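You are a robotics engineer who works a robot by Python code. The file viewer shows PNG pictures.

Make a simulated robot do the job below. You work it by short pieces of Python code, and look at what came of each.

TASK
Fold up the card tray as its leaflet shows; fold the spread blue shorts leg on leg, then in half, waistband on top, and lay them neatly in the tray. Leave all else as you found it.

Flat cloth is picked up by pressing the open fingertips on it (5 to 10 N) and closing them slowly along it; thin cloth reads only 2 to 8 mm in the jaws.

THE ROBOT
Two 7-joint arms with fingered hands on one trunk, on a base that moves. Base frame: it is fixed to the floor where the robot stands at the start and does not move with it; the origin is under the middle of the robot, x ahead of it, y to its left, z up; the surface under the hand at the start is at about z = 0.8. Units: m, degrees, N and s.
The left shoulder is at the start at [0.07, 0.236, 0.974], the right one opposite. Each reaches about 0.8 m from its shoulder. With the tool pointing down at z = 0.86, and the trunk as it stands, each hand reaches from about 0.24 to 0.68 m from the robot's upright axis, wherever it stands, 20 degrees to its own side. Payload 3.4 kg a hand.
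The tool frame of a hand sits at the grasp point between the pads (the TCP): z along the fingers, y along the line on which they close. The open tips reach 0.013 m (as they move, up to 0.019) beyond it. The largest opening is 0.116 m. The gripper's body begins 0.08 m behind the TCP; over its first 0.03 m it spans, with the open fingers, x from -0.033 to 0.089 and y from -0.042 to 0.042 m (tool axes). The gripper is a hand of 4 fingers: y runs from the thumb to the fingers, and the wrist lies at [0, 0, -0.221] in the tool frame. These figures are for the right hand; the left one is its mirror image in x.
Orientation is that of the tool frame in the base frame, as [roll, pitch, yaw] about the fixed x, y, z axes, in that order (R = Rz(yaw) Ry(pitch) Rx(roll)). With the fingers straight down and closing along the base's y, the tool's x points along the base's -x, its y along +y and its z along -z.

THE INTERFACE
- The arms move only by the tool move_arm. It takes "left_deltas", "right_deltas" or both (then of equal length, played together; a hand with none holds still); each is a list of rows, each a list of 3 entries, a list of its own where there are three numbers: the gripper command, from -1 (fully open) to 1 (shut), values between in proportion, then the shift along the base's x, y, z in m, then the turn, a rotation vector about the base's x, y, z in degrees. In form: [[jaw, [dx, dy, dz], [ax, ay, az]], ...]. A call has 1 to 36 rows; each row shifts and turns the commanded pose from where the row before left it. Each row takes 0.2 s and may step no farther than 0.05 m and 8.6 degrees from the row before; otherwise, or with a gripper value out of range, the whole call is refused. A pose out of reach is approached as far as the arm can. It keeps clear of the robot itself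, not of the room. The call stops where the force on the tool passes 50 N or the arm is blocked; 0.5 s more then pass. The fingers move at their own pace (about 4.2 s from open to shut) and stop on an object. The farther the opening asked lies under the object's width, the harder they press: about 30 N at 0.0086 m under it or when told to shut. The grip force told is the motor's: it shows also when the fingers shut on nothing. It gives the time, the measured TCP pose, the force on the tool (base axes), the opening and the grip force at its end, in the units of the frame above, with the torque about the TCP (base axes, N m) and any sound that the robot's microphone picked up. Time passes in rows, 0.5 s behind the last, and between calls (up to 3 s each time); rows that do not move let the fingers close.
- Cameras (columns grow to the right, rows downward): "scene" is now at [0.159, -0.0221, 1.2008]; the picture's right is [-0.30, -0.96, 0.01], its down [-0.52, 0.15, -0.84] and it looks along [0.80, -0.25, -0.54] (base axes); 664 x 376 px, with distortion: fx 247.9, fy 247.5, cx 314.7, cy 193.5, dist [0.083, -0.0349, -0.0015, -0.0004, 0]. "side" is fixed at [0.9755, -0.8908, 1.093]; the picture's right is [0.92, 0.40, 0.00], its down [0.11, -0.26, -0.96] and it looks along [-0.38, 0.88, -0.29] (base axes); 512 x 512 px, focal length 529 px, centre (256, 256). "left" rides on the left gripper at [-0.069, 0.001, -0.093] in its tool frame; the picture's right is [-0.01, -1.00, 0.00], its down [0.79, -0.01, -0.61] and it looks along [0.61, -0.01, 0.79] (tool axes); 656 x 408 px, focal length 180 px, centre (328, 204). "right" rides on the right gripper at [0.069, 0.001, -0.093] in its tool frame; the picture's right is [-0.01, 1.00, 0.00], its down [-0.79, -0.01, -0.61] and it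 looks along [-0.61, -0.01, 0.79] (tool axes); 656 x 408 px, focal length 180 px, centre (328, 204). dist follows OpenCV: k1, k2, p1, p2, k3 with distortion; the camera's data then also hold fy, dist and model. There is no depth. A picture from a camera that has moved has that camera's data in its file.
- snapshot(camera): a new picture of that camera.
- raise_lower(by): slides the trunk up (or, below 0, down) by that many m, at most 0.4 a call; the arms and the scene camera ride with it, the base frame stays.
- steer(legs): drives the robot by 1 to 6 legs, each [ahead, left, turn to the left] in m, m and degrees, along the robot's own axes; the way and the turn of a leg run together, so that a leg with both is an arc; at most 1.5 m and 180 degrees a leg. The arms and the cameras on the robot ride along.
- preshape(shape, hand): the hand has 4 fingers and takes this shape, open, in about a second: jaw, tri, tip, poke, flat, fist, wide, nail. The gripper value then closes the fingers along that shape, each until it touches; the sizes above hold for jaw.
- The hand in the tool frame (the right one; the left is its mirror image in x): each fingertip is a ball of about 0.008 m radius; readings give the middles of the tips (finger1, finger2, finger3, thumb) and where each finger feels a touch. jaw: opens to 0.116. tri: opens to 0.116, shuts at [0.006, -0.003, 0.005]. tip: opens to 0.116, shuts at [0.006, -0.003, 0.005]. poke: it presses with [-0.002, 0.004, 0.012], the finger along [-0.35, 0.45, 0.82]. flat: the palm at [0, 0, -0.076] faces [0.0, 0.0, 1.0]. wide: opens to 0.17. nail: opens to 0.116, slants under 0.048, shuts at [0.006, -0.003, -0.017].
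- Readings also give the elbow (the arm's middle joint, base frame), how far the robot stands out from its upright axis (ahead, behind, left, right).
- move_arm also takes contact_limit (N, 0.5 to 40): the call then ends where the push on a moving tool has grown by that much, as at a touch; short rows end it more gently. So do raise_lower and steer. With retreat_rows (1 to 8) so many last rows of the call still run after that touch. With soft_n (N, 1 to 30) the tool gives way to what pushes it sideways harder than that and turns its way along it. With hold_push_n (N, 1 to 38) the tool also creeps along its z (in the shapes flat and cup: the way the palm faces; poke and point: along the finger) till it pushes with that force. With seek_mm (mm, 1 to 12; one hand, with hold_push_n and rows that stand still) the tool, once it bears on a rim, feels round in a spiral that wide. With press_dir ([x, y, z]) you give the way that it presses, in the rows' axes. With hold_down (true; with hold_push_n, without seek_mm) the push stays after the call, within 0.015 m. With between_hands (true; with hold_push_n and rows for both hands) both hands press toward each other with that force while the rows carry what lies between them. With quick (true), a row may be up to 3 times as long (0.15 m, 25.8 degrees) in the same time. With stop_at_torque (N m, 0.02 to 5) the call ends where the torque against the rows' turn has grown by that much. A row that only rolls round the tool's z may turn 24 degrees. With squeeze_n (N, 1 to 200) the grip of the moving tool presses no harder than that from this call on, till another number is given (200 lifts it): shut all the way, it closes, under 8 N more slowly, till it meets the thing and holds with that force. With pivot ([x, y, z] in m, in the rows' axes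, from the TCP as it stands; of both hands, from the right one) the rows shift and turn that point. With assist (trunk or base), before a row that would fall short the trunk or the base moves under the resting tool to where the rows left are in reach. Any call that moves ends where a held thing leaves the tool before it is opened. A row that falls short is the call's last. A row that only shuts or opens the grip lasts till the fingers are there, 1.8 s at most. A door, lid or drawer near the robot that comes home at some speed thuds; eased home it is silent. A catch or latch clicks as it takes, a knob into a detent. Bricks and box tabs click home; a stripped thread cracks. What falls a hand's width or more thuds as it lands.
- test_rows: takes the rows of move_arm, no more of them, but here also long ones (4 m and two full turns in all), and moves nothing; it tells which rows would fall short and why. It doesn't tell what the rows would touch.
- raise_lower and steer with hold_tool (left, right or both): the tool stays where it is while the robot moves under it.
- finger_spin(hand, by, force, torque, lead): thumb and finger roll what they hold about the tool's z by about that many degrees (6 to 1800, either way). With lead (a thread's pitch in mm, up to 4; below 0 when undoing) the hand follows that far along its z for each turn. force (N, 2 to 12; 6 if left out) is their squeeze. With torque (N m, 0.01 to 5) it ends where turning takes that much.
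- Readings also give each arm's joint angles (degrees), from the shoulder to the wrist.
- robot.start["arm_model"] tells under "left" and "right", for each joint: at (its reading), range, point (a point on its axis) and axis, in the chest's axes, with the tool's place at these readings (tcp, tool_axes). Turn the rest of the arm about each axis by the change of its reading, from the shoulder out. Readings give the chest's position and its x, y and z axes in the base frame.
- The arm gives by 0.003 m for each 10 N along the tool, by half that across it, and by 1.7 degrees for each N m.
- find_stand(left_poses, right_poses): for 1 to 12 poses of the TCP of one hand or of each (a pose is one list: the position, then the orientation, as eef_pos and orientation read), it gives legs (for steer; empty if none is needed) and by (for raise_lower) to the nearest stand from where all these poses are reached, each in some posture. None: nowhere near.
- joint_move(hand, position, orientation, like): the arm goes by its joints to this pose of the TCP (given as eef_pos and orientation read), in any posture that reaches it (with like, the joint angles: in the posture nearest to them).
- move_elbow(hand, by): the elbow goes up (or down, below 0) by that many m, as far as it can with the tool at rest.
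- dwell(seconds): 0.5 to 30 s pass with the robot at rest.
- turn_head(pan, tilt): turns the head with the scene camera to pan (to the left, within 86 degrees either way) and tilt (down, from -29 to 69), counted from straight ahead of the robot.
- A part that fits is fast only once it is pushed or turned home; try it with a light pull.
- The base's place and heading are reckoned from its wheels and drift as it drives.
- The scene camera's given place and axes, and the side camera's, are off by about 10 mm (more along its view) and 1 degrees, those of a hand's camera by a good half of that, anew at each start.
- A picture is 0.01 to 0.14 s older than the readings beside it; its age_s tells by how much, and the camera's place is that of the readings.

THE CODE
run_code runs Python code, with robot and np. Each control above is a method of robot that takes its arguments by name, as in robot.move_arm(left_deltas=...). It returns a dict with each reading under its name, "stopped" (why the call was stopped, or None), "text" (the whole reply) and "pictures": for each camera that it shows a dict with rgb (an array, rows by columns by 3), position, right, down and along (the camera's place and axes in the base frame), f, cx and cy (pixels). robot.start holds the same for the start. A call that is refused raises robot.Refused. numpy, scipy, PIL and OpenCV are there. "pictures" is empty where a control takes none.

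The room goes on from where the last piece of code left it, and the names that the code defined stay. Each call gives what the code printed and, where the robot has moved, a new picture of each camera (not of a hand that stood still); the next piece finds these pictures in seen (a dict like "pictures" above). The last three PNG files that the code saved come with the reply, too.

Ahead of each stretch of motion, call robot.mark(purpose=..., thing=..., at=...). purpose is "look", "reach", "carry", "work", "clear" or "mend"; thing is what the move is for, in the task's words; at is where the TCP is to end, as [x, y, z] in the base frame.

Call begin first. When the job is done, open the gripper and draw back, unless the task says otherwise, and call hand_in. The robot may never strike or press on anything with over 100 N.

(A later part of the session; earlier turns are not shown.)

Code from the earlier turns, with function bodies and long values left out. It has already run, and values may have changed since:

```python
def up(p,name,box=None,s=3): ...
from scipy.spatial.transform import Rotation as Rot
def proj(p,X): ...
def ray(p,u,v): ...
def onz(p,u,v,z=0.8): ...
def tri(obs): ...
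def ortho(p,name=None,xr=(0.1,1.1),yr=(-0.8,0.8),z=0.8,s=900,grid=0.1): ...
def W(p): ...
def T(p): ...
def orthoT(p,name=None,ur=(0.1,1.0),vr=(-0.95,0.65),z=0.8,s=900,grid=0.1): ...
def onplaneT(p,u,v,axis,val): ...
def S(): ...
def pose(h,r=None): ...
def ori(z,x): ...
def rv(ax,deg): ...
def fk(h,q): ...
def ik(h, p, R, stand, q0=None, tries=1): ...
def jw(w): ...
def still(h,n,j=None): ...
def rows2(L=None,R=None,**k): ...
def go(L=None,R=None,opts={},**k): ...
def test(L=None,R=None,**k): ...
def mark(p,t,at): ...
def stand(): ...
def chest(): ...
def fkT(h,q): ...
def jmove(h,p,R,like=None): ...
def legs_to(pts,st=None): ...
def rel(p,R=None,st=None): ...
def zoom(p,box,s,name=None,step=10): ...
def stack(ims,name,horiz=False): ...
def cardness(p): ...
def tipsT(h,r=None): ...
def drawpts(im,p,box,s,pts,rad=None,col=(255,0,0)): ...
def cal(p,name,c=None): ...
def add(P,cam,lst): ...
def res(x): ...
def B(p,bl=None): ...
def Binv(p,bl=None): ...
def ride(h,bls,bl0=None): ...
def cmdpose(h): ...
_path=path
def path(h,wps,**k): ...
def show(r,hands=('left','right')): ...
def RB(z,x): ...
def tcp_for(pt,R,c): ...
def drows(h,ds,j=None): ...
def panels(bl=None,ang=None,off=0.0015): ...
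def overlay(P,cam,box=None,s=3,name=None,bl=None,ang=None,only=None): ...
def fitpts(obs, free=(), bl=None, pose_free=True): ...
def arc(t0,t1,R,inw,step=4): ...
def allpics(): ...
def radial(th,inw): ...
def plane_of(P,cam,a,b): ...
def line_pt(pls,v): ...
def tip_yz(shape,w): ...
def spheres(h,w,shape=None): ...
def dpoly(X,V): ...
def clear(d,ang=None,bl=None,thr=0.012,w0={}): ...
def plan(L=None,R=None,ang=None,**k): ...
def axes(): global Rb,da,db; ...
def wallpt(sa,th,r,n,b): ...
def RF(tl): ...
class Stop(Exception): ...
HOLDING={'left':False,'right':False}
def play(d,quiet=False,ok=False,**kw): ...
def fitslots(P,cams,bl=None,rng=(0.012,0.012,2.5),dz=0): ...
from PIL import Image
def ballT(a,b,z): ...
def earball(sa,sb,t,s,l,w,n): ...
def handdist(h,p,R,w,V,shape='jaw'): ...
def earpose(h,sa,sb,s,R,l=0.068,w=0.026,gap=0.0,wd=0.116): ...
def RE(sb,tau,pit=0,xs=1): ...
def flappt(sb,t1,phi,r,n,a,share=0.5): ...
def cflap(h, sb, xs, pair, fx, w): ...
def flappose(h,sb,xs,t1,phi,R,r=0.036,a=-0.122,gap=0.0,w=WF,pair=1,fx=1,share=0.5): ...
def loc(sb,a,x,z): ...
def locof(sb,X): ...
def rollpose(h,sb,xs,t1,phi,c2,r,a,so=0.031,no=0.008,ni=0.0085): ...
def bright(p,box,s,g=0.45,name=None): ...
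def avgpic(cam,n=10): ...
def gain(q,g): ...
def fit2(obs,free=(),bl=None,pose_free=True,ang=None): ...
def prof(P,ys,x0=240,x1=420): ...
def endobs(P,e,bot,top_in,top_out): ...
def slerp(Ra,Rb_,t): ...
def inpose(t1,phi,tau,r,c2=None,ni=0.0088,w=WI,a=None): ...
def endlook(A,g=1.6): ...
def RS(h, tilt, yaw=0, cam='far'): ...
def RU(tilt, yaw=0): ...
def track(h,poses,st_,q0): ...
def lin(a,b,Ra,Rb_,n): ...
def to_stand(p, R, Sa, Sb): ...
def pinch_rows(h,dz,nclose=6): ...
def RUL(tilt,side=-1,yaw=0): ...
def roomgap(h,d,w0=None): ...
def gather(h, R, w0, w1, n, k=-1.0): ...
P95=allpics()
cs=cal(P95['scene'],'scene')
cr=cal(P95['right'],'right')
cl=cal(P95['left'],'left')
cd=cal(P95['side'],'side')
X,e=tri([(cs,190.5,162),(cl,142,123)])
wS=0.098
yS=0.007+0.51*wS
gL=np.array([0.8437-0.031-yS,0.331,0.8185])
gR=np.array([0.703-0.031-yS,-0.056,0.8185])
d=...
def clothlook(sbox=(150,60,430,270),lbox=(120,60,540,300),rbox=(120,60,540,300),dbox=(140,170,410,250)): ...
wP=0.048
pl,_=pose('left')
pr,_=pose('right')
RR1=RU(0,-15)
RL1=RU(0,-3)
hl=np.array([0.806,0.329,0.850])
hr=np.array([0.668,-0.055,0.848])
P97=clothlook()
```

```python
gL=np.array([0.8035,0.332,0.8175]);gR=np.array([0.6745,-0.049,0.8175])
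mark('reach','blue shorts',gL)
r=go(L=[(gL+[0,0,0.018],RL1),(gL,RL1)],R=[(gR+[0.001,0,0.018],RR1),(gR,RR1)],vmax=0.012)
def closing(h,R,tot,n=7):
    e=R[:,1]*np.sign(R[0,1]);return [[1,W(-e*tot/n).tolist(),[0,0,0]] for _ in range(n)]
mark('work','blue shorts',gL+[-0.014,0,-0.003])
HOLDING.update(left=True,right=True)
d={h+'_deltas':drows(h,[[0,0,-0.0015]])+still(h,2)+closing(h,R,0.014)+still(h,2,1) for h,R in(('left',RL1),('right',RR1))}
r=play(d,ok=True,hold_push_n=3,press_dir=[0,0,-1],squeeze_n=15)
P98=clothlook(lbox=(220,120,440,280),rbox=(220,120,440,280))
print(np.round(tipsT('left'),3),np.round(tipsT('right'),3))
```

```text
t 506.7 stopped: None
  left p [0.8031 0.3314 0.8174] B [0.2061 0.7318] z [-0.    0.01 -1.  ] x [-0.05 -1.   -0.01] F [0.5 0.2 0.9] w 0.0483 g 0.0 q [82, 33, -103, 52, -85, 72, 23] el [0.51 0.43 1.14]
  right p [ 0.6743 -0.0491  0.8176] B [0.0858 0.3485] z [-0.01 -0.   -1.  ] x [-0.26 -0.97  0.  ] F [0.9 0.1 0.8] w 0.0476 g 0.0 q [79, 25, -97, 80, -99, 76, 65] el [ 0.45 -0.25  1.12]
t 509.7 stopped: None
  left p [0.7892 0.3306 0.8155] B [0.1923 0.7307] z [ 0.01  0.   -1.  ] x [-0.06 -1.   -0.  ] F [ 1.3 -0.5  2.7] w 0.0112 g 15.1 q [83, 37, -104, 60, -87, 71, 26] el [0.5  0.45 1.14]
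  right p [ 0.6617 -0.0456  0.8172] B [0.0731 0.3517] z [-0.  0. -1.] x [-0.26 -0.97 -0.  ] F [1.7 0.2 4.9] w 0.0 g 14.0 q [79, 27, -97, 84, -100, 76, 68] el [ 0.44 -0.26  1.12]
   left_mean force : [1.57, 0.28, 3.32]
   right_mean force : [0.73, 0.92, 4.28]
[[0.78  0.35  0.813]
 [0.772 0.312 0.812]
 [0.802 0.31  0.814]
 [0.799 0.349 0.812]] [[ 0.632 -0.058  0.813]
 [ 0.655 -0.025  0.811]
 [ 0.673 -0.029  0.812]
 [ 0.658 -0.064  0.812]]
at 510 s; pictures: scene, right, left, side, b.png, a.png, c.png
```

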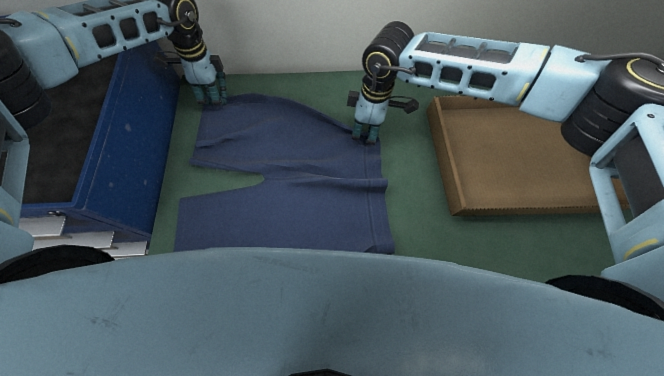

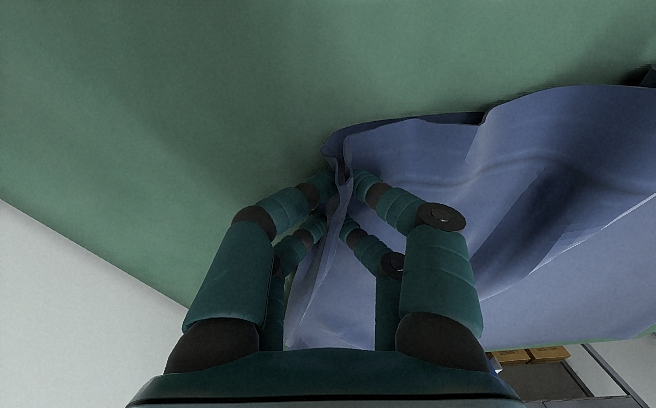

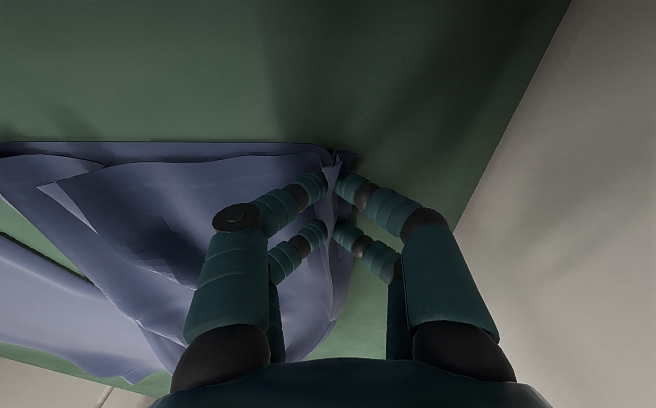

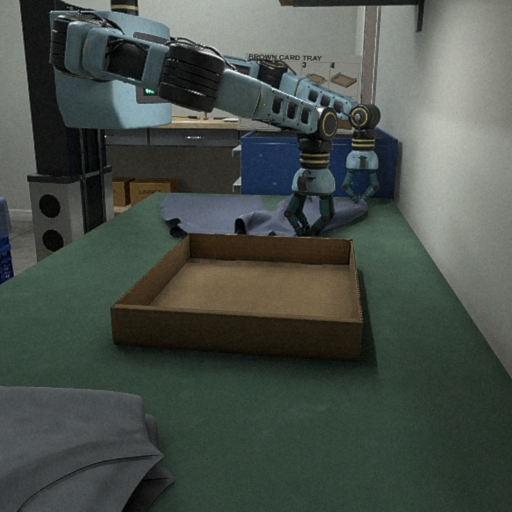

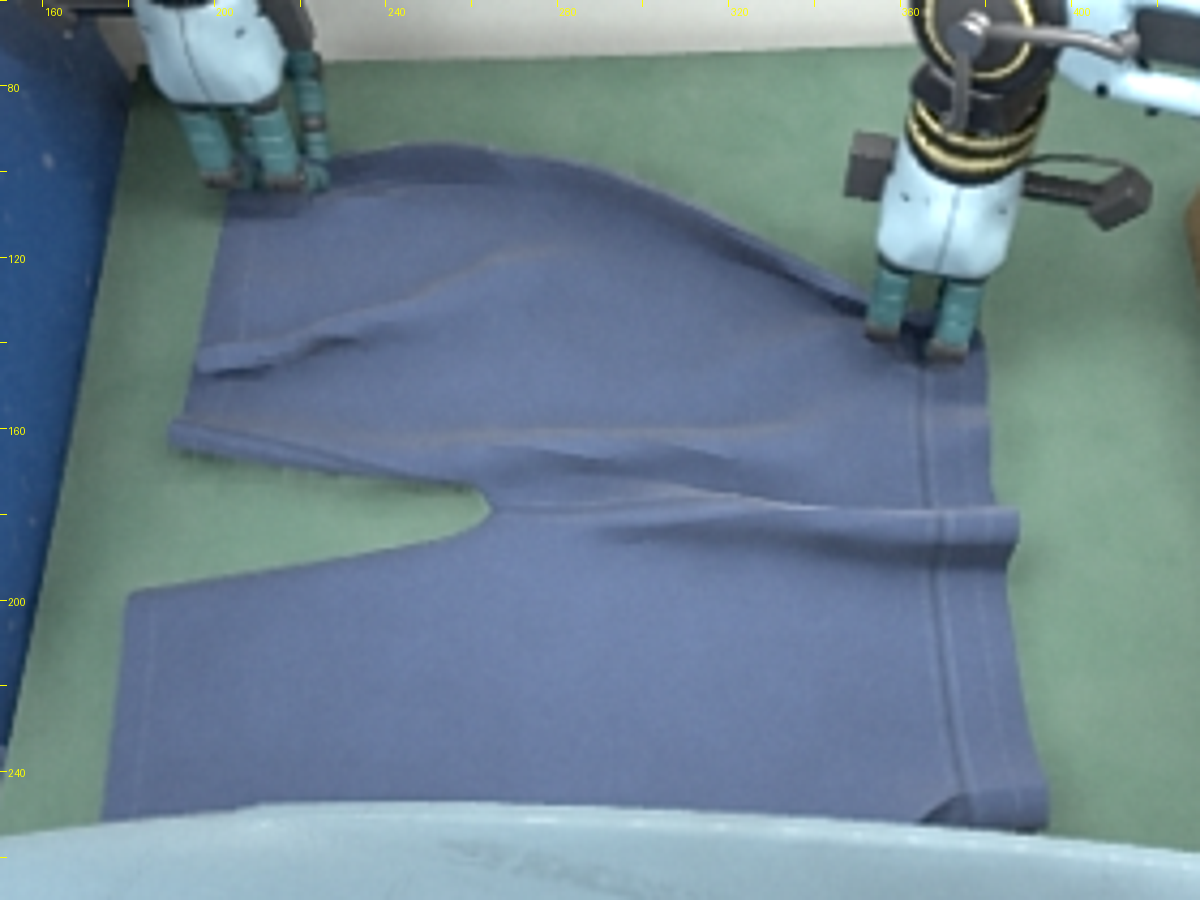

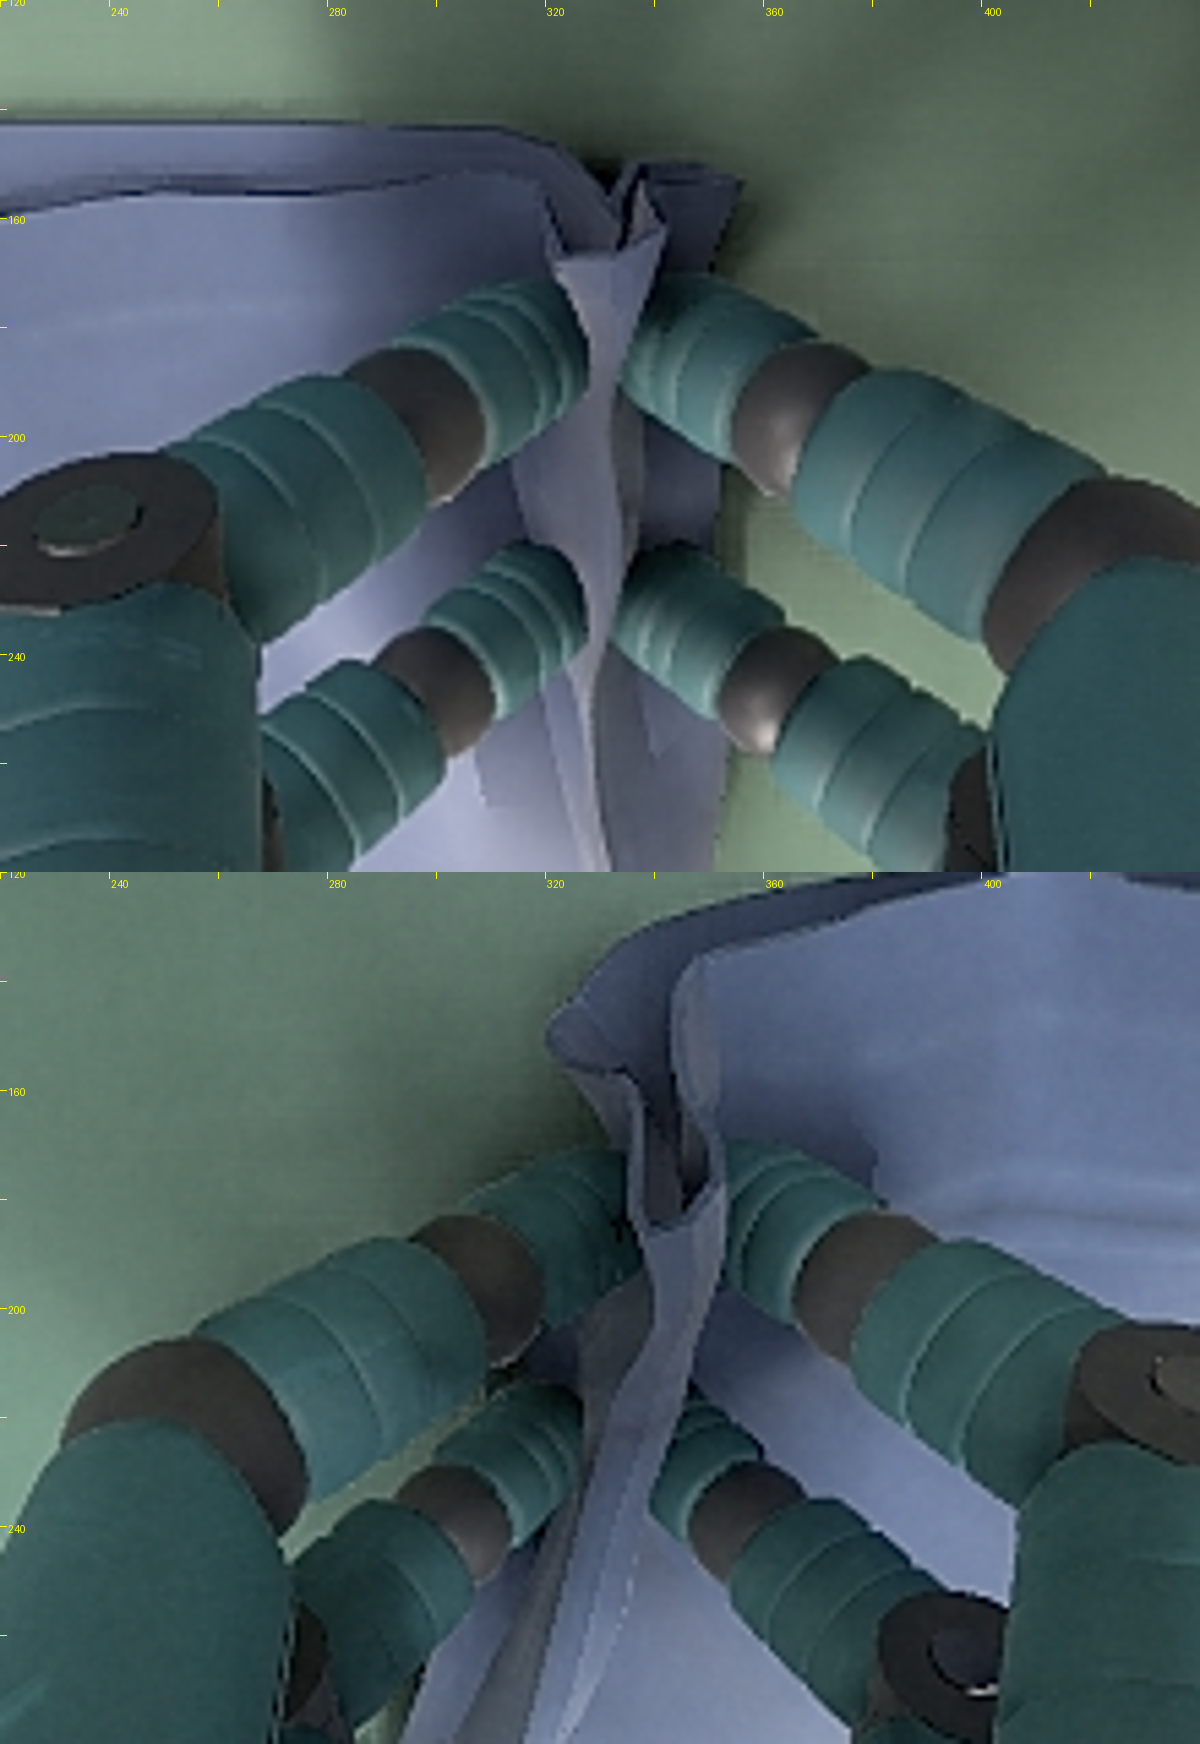

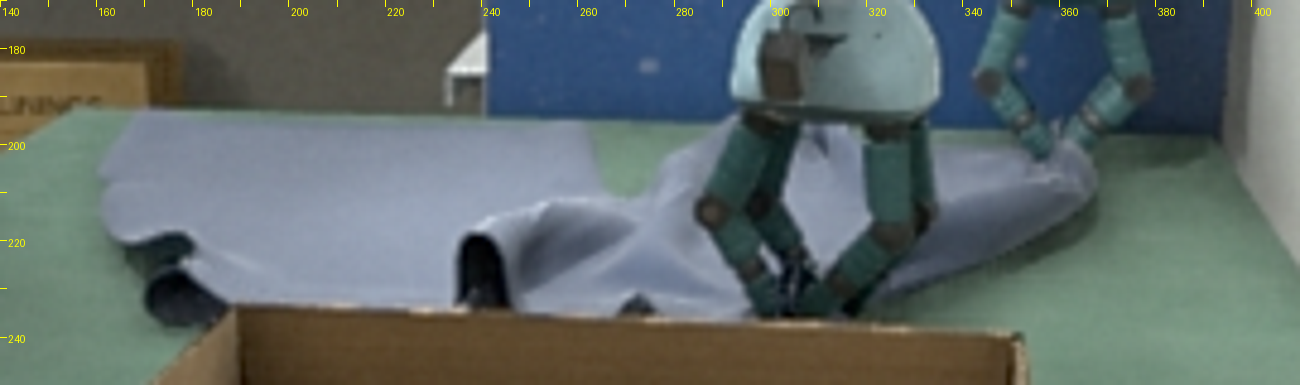

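```python
ZC0=0.808
pl,Rl=cmdpose('left');pr,Rr=cmdpose('right');print(pl,pr)
FL=[([0.786,0.331,0.835],RU(2,-3)),([0.768,0.333,0.895],RU(9,-3)),([0.725,0.337,0.975],RU(19,-2)),([0.672,0.341,1.040],RU(26,-1)),([0.615,0.345,1.076],RU(30,0))]
FR=[([0.661,-0.0456,0.836],RU(2,-15)),([0.660,-0.045,0.872],RU(9,-13)),([0.652,-0.044,0.915],RU(19,-9)),([0.637,-0.043,0.950],RU(26,-5)),([0.618,-0.042,0.968],RU(30,0))]
for a,b in zip(FL,FR): print(round(np.linalg.norm(np.subtract(a[0],b[0])),3),end=' ')
print()
def both(FL,FR,n_each,j=1):
    out={}
    for h,F in(('left',FL),('right',FR)):
        p,R=cmdpose(h);rows=[]
        for (q,Rq),n in zip(F,n_each):
            q=np.array(q,float);dr=np.degrees(Rot.from_matrix(Rq@R.T).as_rotvec())
            rows+=[[j,W((q-p)/n).tolist(),W(dr/n).tolist()] for _ in range(n)];p,R=q,Rq
        out[h+'_deltas']=rows
    return out
d=both(FL,FR,[3,3,4,4,4]);print(robot.test_rows(**d)['text'].split('\n')[0],roomgap('left',d))
S2=(-0.155,0.04,6,1.176)
print(track('left',lin([0.485,0.345,1.076],[0.276,0.355,0.835],RU(30),RU(30),6),S2,[100,54,-100,90,-120,56,40]),track('right',lin([0.49,-0.042,0.968],[0.387,-0.038,0.835],RU(30),RU(30,12),5),S2,[95,15,-105,60,-90,65,40]))
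d1=both(FL[:2],FR[:2],[3,3])
mark('work','blue shorts',FL[1][0])
r=play(d1,ok=True)
P99=clothlook(lbox=(120,60,540,330),rbox=(120,60,540,330),dbox=(140,140,410,250))
```

```text
[0.7889 0.3308 0.8147] [ 0.6612 -0.0457  0.8157]
0.397 0.394 0.393 0.396 0.402 
every row is in reach [0.047 0.014 0.009]
(np.float64(0.0), 19, [79, 74, -109, 125, -139, 51, 64], array([-0.04,  0.55,  1.15])) (np.float64(0.0), 29, [91, 40, -118, 108, -131, 55, 81], array([ 0.18, -0.32,  1.16]))
t 512.7 stopped: None
  left p [0.7686 0.3349 0.8949] B [0.1716 0.7345] z [ 0.15 -0.01 -0.99] x [-0.05 -1.    0.  ] F [-0.5 -1.1  0. ] w 0.0082 g 15.3 q [93, 52, -103, 86, -94, 71, 39] el [0.47 0.51 1.18]
  right p [ 0.6593 -0.0444  0.8719] B [0.0707 0.3529] z [ 0.15 -0.04 -0.99] x [-0.23 -0.97  0.01] F [-0.2  0.9 -0.6] w 0.0 g 14.9 q [85, 31, -97, 98, -106, 78, 76] el [ 0.43 -0.28  1.15]
at 513 s; pictures: scene, right, left, side, b.png, a.png, c.png
```

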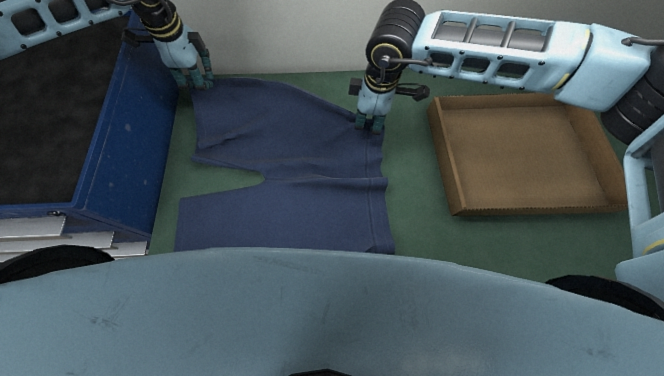

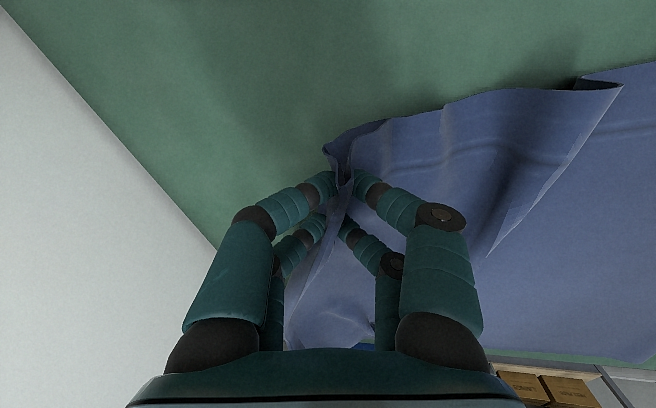

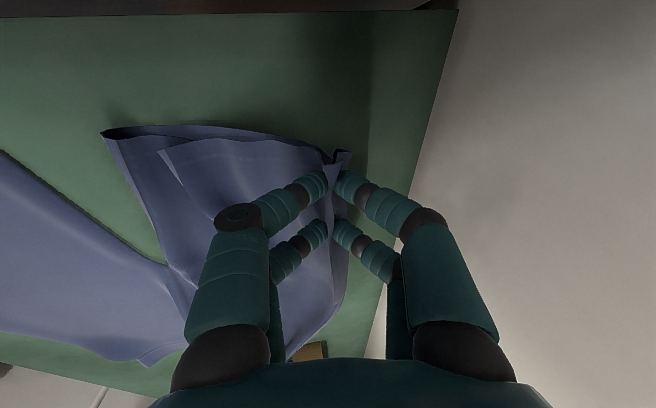

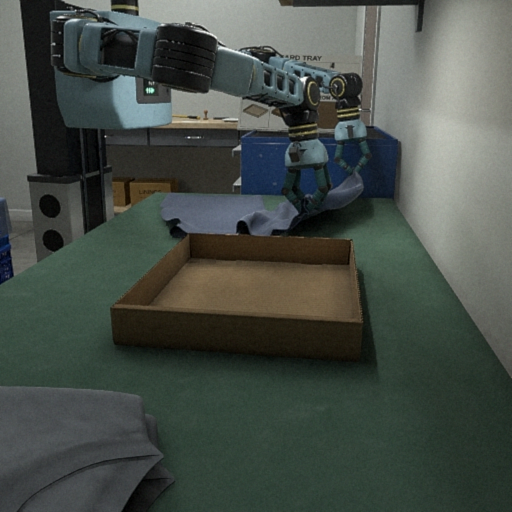

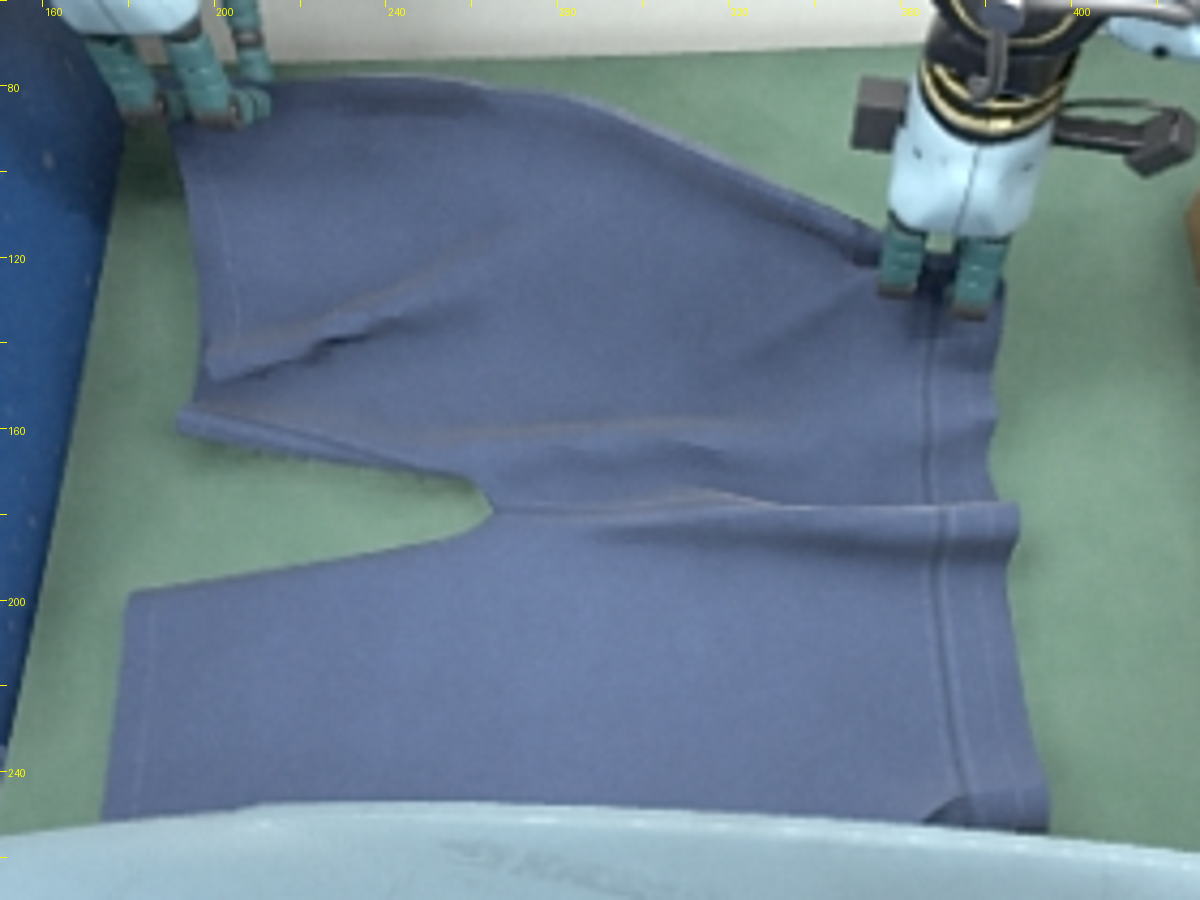

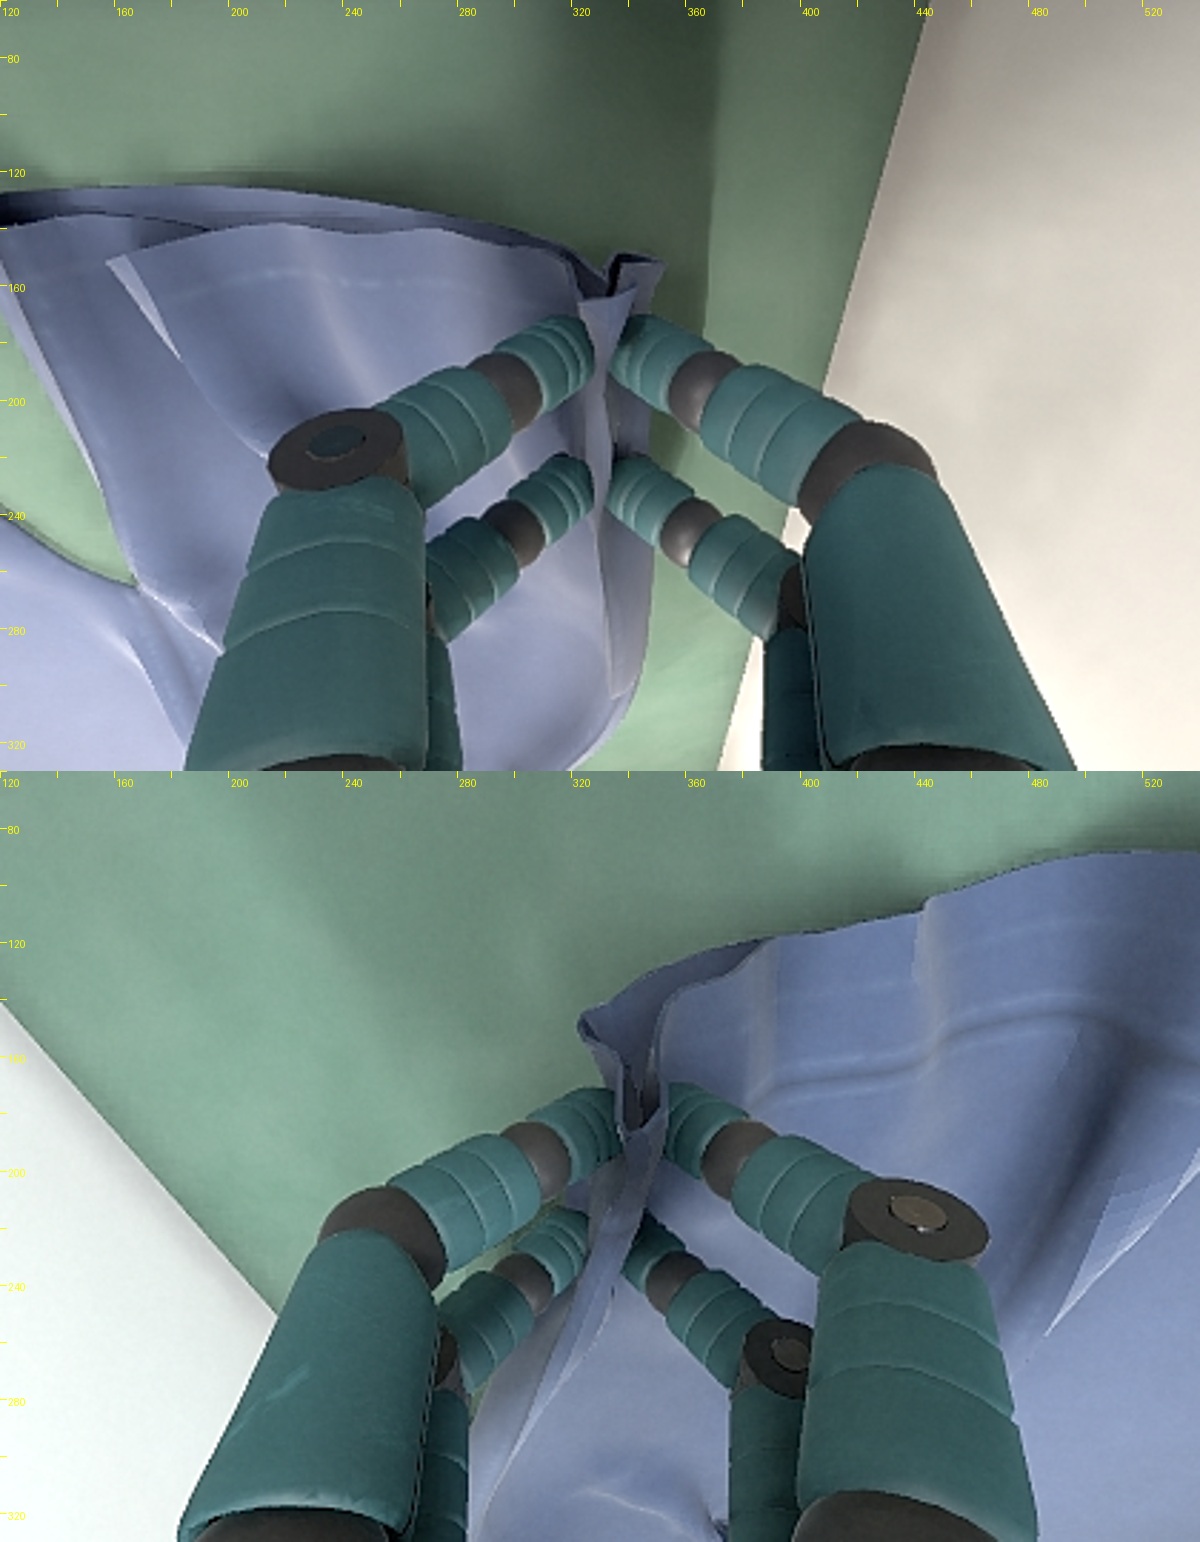

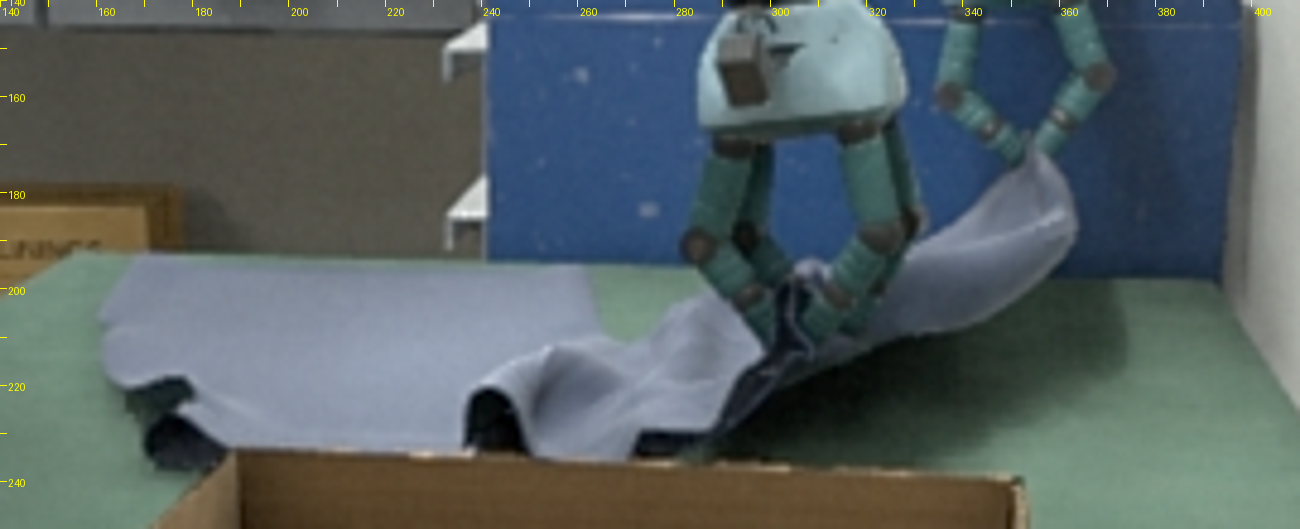

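```python
import inspect
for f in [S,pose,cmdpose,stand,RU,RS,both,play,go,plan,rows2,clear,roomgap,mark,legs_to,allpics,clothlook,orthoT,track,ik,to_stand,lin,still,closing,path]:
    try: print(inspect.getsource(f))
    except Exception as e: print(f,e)
print(FL,FR)
```

```text
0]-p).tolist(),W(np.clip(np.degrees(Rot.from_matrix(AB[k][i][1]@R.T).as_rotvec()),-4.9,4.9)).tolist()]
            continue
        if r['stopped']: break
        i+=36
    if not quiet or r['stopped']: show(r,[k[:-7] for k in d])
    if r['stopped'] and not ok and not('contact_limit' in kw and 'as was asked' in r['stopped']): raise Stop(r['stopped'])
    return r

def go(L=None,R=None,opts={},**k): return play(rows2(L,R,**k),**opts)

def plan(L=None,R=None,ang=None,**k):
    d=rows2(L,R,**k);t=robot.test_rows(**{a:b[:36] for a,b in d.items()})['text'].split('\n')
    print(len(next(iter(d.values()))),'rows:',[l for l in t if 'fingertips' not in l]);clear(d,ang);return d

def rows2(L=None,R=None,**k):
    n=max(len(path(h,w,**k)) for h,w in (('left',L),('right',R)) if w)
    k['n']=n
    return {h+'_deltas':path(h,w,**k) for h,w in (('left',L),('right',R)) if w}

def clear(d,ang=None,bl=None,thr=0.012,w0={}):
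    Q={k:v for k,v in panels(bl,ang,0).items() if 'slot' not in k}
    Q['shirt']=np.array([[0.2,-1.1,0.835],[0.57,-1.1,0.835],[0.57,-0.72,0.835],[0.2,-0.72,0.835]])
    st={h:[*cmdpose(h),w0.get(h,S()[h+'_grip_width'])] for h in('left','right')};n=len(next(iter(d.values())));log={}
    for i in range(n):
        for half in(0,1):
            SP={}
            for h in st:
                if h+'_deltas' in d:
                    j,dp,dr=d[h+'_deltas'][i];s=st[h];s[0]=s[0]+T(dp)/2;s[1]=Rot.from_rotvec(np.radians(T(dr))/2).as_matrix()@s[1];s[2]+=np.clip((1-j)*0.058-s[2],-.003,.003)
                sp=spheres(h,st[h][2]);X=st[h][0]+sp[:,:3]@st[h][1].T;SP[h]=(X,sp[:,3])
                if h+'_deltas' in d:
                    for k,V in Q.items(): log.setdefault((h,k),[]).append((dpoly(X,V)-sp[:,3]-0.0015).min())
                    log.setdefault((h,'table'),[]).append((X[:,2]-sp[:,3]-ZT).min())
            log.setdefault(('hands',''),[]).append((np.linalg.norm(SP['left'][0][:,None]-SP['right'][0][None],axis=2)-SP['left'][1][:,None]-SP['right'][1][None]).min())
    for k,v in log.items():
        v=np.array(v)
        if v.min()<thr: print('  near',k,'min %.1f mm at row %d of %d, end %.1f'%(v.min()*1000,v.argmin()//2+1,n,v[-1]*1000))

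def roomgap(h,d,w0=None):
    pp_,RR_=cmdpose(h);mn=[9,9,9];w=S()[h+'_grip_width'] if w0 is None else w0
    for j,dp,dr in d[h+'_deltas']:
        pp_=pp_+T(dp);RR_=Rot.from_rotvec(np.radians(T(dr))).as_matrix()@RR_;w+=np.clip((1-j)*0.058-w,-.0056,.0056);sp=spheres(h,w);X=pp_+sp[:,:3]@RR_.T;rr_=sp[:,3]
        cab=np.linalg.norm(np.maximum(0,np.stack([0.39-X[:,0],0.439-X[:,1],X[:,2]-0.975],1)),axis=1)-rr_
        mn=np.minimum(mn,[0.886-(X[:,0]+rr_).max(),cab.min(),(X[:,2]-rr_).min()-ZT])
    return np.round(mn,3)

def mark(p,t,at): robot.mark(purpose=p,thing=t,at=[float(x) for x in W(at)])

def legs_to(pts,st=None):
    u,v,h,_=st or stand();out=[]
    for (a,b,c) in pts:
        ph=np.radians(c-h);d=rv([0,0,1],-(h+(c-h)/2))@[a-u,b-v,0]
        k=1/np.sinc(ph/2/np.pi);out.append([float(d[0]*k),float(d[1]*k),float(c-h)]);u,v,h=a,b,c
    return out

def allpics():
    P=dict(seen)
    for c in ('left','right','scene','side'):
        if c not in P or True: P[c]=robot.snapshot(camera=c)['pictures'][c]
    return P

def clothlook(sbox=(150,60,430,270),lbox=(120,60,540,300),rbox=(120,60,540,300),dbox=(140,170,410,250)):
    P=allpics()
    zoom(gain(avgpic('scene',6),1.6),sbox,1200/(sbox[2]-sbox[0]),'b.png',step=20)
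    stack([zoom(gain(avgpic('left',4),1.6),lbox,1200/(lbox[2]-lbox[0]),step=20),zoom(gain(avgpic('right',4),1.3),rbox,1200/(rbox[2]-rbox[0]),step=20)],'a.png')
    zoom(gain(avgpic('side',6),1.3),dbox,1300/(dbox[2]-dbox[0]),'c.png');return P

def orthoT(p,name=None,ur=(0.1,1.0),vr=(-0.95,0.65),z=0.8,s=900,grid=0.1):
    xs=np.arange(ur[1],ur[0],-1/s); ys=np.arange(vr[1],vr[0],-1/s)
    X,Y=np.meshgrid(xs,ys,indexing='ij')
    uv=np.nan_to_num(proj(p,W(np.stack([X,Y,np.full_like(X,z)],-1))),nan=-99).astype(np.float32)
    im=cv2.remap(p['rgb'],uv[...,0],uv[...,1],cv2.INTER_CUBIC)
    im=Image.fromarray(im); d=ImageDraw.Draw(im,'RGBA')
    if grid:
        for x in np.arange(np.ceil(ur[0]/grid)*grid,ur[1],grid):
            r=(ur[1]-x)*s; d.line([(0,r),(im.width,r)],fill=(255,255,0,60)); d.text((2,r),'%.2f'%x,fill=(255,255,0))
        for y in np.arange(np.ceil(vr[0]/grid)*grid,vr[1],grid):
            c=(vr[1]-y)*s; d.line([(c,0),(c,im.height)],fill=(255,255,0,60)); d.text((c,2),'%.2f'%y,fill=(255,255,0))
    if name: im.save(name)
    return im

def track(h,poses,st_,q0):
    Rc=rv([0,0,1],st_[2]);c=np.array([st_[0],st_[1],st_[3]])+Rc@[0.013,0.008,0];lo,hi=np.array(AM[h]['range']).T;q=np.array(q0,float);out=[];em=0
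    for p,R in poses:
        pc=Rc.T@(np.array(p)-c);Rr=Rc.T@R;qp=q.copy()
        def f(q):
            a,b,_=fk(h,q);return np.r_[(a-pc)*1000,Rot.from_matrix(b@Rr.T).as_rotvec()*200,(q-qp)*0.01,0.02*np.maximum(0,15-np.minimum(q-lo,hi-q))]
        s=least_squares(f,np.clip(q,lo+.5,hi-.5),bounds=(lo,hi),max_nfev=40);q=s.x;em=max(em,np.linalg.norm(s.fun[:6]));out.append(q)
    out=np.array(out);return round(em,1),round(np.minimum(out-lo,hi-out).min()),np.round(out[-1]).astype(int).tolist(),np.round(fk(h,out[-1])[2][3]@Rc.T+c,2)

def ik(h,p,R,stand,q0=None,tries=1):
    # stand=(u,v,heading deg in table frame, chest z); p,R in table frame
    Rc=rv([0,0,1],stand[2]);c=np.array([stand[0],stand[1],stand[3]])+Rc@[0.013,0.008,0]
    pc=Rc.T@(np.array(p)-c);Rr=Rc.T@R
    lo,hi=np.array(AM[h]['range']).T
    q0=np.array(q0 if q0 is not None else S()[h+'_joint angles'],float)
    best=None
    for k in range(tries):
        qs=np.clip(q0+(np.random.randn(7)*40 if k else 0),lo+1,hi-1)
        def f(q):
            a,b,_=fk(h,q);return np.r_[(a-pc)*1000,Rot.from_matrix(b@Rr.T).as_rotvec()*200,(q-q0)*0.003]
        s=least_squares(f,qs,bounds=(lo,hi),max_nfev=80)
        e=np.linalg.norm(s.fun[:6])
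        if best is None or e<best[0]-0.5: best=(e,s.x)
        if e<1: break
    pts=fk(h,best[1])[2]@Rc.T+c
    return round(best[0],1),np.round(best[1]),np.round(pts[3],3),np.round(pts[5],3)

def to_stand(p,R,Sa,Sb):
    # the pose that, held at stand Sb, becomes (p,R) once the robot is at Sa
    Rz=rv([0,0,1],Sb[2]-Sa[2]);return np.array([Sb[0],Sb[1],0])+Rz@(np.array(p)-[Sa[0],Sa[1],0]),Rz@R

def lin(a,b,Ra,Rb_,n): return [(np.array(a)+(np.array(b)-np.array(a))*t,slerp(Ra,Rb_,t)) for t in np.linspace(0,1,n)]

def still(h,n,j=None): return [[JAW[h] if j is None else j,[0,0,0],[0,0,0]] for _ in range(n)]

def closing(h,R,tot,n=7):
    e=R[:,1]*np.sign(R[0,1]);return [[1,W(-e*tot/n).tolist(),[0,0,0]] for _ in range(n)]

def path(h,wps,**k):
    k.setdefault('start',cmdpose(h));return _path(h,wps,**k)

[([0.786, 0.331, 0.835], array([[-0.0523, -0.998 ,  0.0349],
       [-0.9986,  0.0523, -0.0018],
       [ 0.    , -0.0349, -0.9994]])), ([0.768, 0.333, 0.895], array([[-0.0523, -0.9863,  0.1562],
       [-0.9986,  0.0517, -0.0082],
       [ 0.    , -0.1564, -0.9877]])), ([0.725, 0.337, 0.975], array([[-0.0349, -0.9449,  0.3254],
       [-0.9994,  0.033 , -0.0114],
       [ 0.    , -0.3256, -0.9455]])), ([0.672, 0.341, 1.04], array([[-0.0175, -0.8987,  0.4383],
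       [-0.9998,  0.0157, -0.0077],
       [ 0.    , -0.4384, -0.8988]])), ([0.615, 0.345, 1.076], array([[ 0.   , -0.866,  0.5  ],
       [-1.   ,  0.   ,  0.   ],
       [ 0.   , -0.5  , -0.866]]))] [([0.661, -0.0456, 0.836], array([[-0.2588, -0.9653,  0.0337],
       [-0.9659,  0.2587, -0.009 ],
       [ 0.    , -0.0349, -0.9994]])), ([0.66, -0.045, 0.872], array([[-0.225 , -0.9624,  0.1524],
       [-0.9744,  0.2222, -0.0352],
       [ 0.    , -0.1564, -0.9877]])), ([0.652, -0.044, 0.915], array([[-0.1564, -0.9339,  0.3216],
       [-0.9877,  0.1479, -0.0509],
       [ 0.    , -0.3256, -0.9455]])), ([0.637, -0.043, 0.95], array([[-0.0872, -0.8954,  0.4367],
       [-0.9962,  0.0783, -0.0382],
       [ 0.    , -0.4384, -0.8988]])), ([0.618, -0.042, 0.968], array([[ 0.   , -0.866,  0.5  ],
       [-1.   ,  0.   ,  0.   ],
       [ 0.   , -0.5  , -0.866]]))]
at 513 s; pictures: none, as the robot has not moved
```

```python
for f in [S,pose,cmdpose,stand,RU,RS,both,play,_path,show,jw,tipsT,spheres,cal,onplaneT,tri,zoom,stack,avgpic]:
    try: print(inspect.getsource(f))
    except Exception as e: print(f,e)
P=allpics()
for c in P: Image.fromarray(P[c]['rgb']).save(c+'.png')
stack([zoom(P['scene']['rgb'],(0,0,664,376),1.6),zoom(P['left']['rgb'],(0,0,656,408),1.6),zoom(P['right']['rgb'],(0,0,656,408),1.6)],'a.png')
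zoom(P['side']['rgb'],(0,0,512,512),2,'b.png')
```

```text
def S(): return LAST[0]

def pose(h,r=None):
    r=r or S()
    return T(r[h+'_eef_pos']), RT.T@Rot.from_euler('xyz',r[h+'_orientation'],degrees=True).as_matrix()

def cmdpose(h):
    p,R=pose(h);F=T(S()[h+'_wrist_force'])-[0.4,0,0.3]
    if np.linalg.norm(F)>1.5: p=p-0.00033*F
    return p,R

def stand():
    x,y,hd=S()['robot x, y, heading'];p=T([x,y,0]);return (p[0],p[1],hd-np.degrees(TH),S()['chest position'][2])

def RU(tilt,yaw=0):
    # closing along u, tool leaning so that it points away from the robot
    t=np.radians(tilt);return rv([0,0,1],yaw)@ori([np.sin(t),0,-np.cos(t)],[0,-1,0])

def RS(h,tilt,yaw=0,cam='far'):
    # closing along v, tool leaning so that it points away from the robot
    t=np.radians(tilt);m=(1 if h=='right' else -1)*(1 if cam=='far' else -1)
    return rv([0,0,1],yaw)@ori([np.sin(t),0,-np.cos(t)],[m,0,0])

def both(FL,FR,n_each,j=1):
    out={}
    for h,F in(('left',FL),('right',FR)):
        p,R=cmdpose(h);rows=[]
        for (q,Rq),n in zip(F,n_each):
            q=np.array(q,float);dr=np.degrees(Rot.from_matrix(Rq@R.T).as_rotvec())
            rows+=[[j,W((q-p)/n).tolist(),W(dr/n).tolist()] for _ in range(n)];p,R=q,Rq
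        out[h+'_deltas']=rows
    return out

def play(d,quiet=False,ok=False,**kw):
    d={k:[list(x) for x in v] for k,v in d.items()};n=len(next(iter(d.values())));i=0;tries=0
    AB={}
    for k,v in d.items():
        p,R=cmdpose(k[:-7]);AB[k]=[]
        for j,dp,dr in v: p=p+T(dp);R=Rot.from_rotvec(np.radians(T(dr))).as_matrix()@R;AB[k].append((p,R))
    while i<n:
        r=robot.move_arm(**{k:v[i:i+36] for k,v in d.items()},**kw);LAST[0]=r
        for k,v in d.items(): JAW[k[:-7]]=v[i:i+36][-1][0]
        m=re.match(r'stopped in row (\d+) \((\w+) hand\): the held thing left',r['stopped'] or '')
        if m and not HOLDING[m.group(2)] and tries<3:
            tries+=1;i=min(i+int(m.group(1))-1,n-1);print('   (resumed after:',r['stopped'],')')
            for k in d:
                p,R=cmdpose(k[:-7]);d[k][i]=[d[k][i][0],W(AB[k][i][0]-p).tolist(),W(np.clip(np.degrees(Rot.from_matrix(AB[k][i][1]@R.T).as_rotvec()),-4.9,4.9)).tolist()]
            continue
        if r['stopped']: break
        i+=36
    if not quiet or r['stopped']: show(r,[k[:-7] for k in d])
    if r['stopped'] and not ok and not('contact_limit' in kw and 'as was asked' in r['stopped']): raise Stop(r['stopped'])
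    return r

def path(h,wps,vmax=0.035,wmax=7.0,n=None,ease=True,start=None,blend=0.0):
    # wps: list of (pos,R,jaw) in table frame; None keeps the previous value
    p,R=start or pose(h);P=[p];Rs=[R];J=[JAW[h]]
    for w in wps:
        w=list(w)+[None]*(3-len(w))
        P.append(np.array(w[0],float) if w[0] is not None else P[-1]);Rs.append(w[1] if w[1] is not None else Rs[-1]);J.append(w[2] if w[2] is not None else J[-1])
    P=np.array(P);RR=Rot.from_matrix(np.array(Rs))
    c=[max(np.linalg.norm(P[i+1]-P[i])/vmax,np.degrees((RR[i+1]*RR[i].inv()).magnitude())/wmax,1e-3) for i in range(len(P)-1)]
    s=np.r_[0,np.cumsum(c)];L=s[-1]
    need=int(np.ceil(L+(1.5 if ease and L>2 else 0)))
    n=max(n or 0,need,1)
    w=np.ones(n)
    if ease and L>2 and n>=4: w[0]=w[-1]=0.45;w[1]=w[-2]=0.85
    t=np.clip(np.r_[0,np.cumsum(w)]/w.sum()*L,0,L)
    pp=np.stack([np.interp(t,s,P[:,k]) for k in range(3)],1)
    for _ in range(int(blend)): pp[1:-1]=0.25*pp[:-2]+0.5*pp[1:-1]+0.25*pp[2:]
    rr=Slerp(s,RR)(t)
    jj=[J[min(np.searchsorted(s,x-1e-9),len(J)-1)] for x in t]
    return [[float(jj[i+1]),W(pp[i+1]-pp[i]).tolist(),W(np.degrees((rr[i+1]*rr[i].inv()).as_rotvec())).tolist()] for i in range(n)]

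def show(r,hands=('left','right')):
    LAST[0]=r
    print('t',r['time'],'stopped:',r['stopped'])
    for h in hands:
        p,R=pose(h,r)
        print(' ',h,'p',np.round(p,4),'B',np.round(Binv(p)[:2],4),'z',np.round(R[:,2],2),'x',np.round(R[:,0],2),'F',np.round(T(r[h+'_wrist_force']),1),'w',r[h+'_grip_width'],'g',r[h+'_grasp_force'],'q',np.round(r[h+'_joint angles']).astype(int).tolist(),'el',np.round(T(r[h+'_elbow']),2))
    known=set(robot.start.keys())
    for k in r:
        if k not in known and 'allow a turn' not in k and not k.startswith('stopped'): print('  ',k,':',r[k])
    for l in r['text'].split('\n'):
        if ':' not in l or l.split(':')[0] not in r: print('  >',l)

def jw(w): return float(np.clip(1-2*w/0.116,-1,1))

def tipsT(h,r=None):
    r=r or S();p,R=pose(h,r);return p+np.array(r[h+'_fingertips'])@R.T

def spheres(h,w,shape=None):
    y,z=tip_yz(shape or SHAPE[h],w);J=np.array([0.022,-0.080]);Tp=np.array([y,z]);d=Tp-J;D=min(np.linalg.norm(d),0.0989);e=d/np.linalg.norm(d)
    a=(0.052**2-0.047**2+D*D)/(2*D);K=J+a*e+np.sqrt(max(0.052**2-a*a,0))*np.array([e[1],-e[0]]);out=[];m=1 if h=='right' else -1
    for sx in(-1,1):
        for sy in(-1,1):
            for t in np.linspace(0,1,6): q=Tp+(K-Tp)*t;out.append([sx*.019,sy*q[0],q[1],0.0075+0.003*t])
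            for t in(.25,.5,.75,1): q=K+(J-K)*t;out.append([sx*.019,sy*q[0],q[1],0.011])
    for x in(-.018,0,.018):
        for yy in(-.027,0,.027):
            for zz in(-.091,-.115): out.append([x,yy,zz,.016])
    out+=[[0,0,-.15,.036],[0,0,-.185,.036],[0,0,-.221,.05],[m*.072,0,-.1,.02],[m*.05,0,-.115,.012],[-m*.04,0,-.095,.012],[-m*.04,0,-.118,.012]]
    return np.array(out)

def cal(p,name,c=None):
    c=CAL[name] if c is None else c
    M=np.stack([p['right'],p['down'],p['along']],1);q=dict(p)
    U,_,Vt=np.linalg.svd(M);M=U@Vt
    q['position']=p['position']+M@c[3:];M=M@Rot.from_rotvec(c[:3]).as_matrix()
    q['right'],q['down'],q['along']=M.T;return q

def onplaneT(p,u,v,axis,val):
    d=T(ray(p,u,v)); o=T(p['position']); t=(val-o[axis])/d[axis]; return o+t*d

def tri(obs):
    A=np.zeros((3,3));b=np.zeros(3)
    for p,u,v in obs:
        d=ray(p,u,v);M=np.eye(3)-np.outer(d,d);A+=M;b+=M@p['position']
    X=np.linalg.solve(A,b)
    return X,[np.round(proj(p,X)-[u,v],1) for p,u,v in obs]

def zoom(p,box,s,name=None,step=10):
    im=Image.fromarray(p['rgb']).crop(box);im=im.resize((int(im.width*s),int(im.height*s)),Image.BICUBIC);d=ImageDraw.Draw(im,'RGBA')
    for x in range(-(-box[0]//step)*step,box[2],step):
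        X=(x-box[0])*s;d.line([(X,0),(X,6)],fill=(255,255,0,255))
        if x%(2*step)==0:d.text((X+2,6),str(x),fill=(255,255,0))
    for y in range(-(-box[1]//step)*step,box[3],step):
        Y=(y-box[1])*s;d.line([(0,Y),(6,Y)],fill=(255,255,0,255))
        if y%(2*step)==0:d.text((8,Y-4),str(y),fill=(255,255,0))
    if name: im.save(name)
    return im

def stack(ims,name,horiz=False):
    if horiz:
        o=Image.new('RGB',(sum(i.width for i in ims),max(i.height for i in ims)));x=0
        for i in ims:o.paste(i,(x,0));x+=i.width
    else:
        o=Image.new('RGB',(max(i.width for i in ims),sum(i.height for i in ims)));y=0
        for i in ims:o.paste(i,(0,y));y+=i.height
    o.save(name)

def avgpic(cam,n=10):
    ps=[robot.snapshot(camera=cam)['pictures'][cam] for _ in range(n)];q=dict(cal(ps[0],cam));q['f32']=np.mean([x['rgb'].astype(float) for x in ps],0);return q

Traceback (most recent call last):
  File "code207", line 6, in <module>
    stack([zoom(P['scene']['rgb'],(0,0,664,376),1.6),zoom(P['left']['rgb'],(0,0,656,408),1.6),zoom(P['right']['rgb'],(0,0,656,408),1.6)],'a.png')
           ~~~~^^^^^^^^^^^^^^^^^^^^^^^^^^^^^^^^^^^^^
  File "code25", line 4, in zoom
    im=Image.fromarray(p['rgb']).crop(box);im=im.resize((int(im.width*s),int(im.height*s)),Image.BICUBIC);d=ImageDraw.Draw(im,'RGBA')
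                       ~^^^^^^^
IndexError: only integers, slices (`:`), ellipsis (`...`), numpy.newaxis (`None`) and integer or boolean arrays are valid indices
at 513 s; pictures: right.png, left.png, side.png
```

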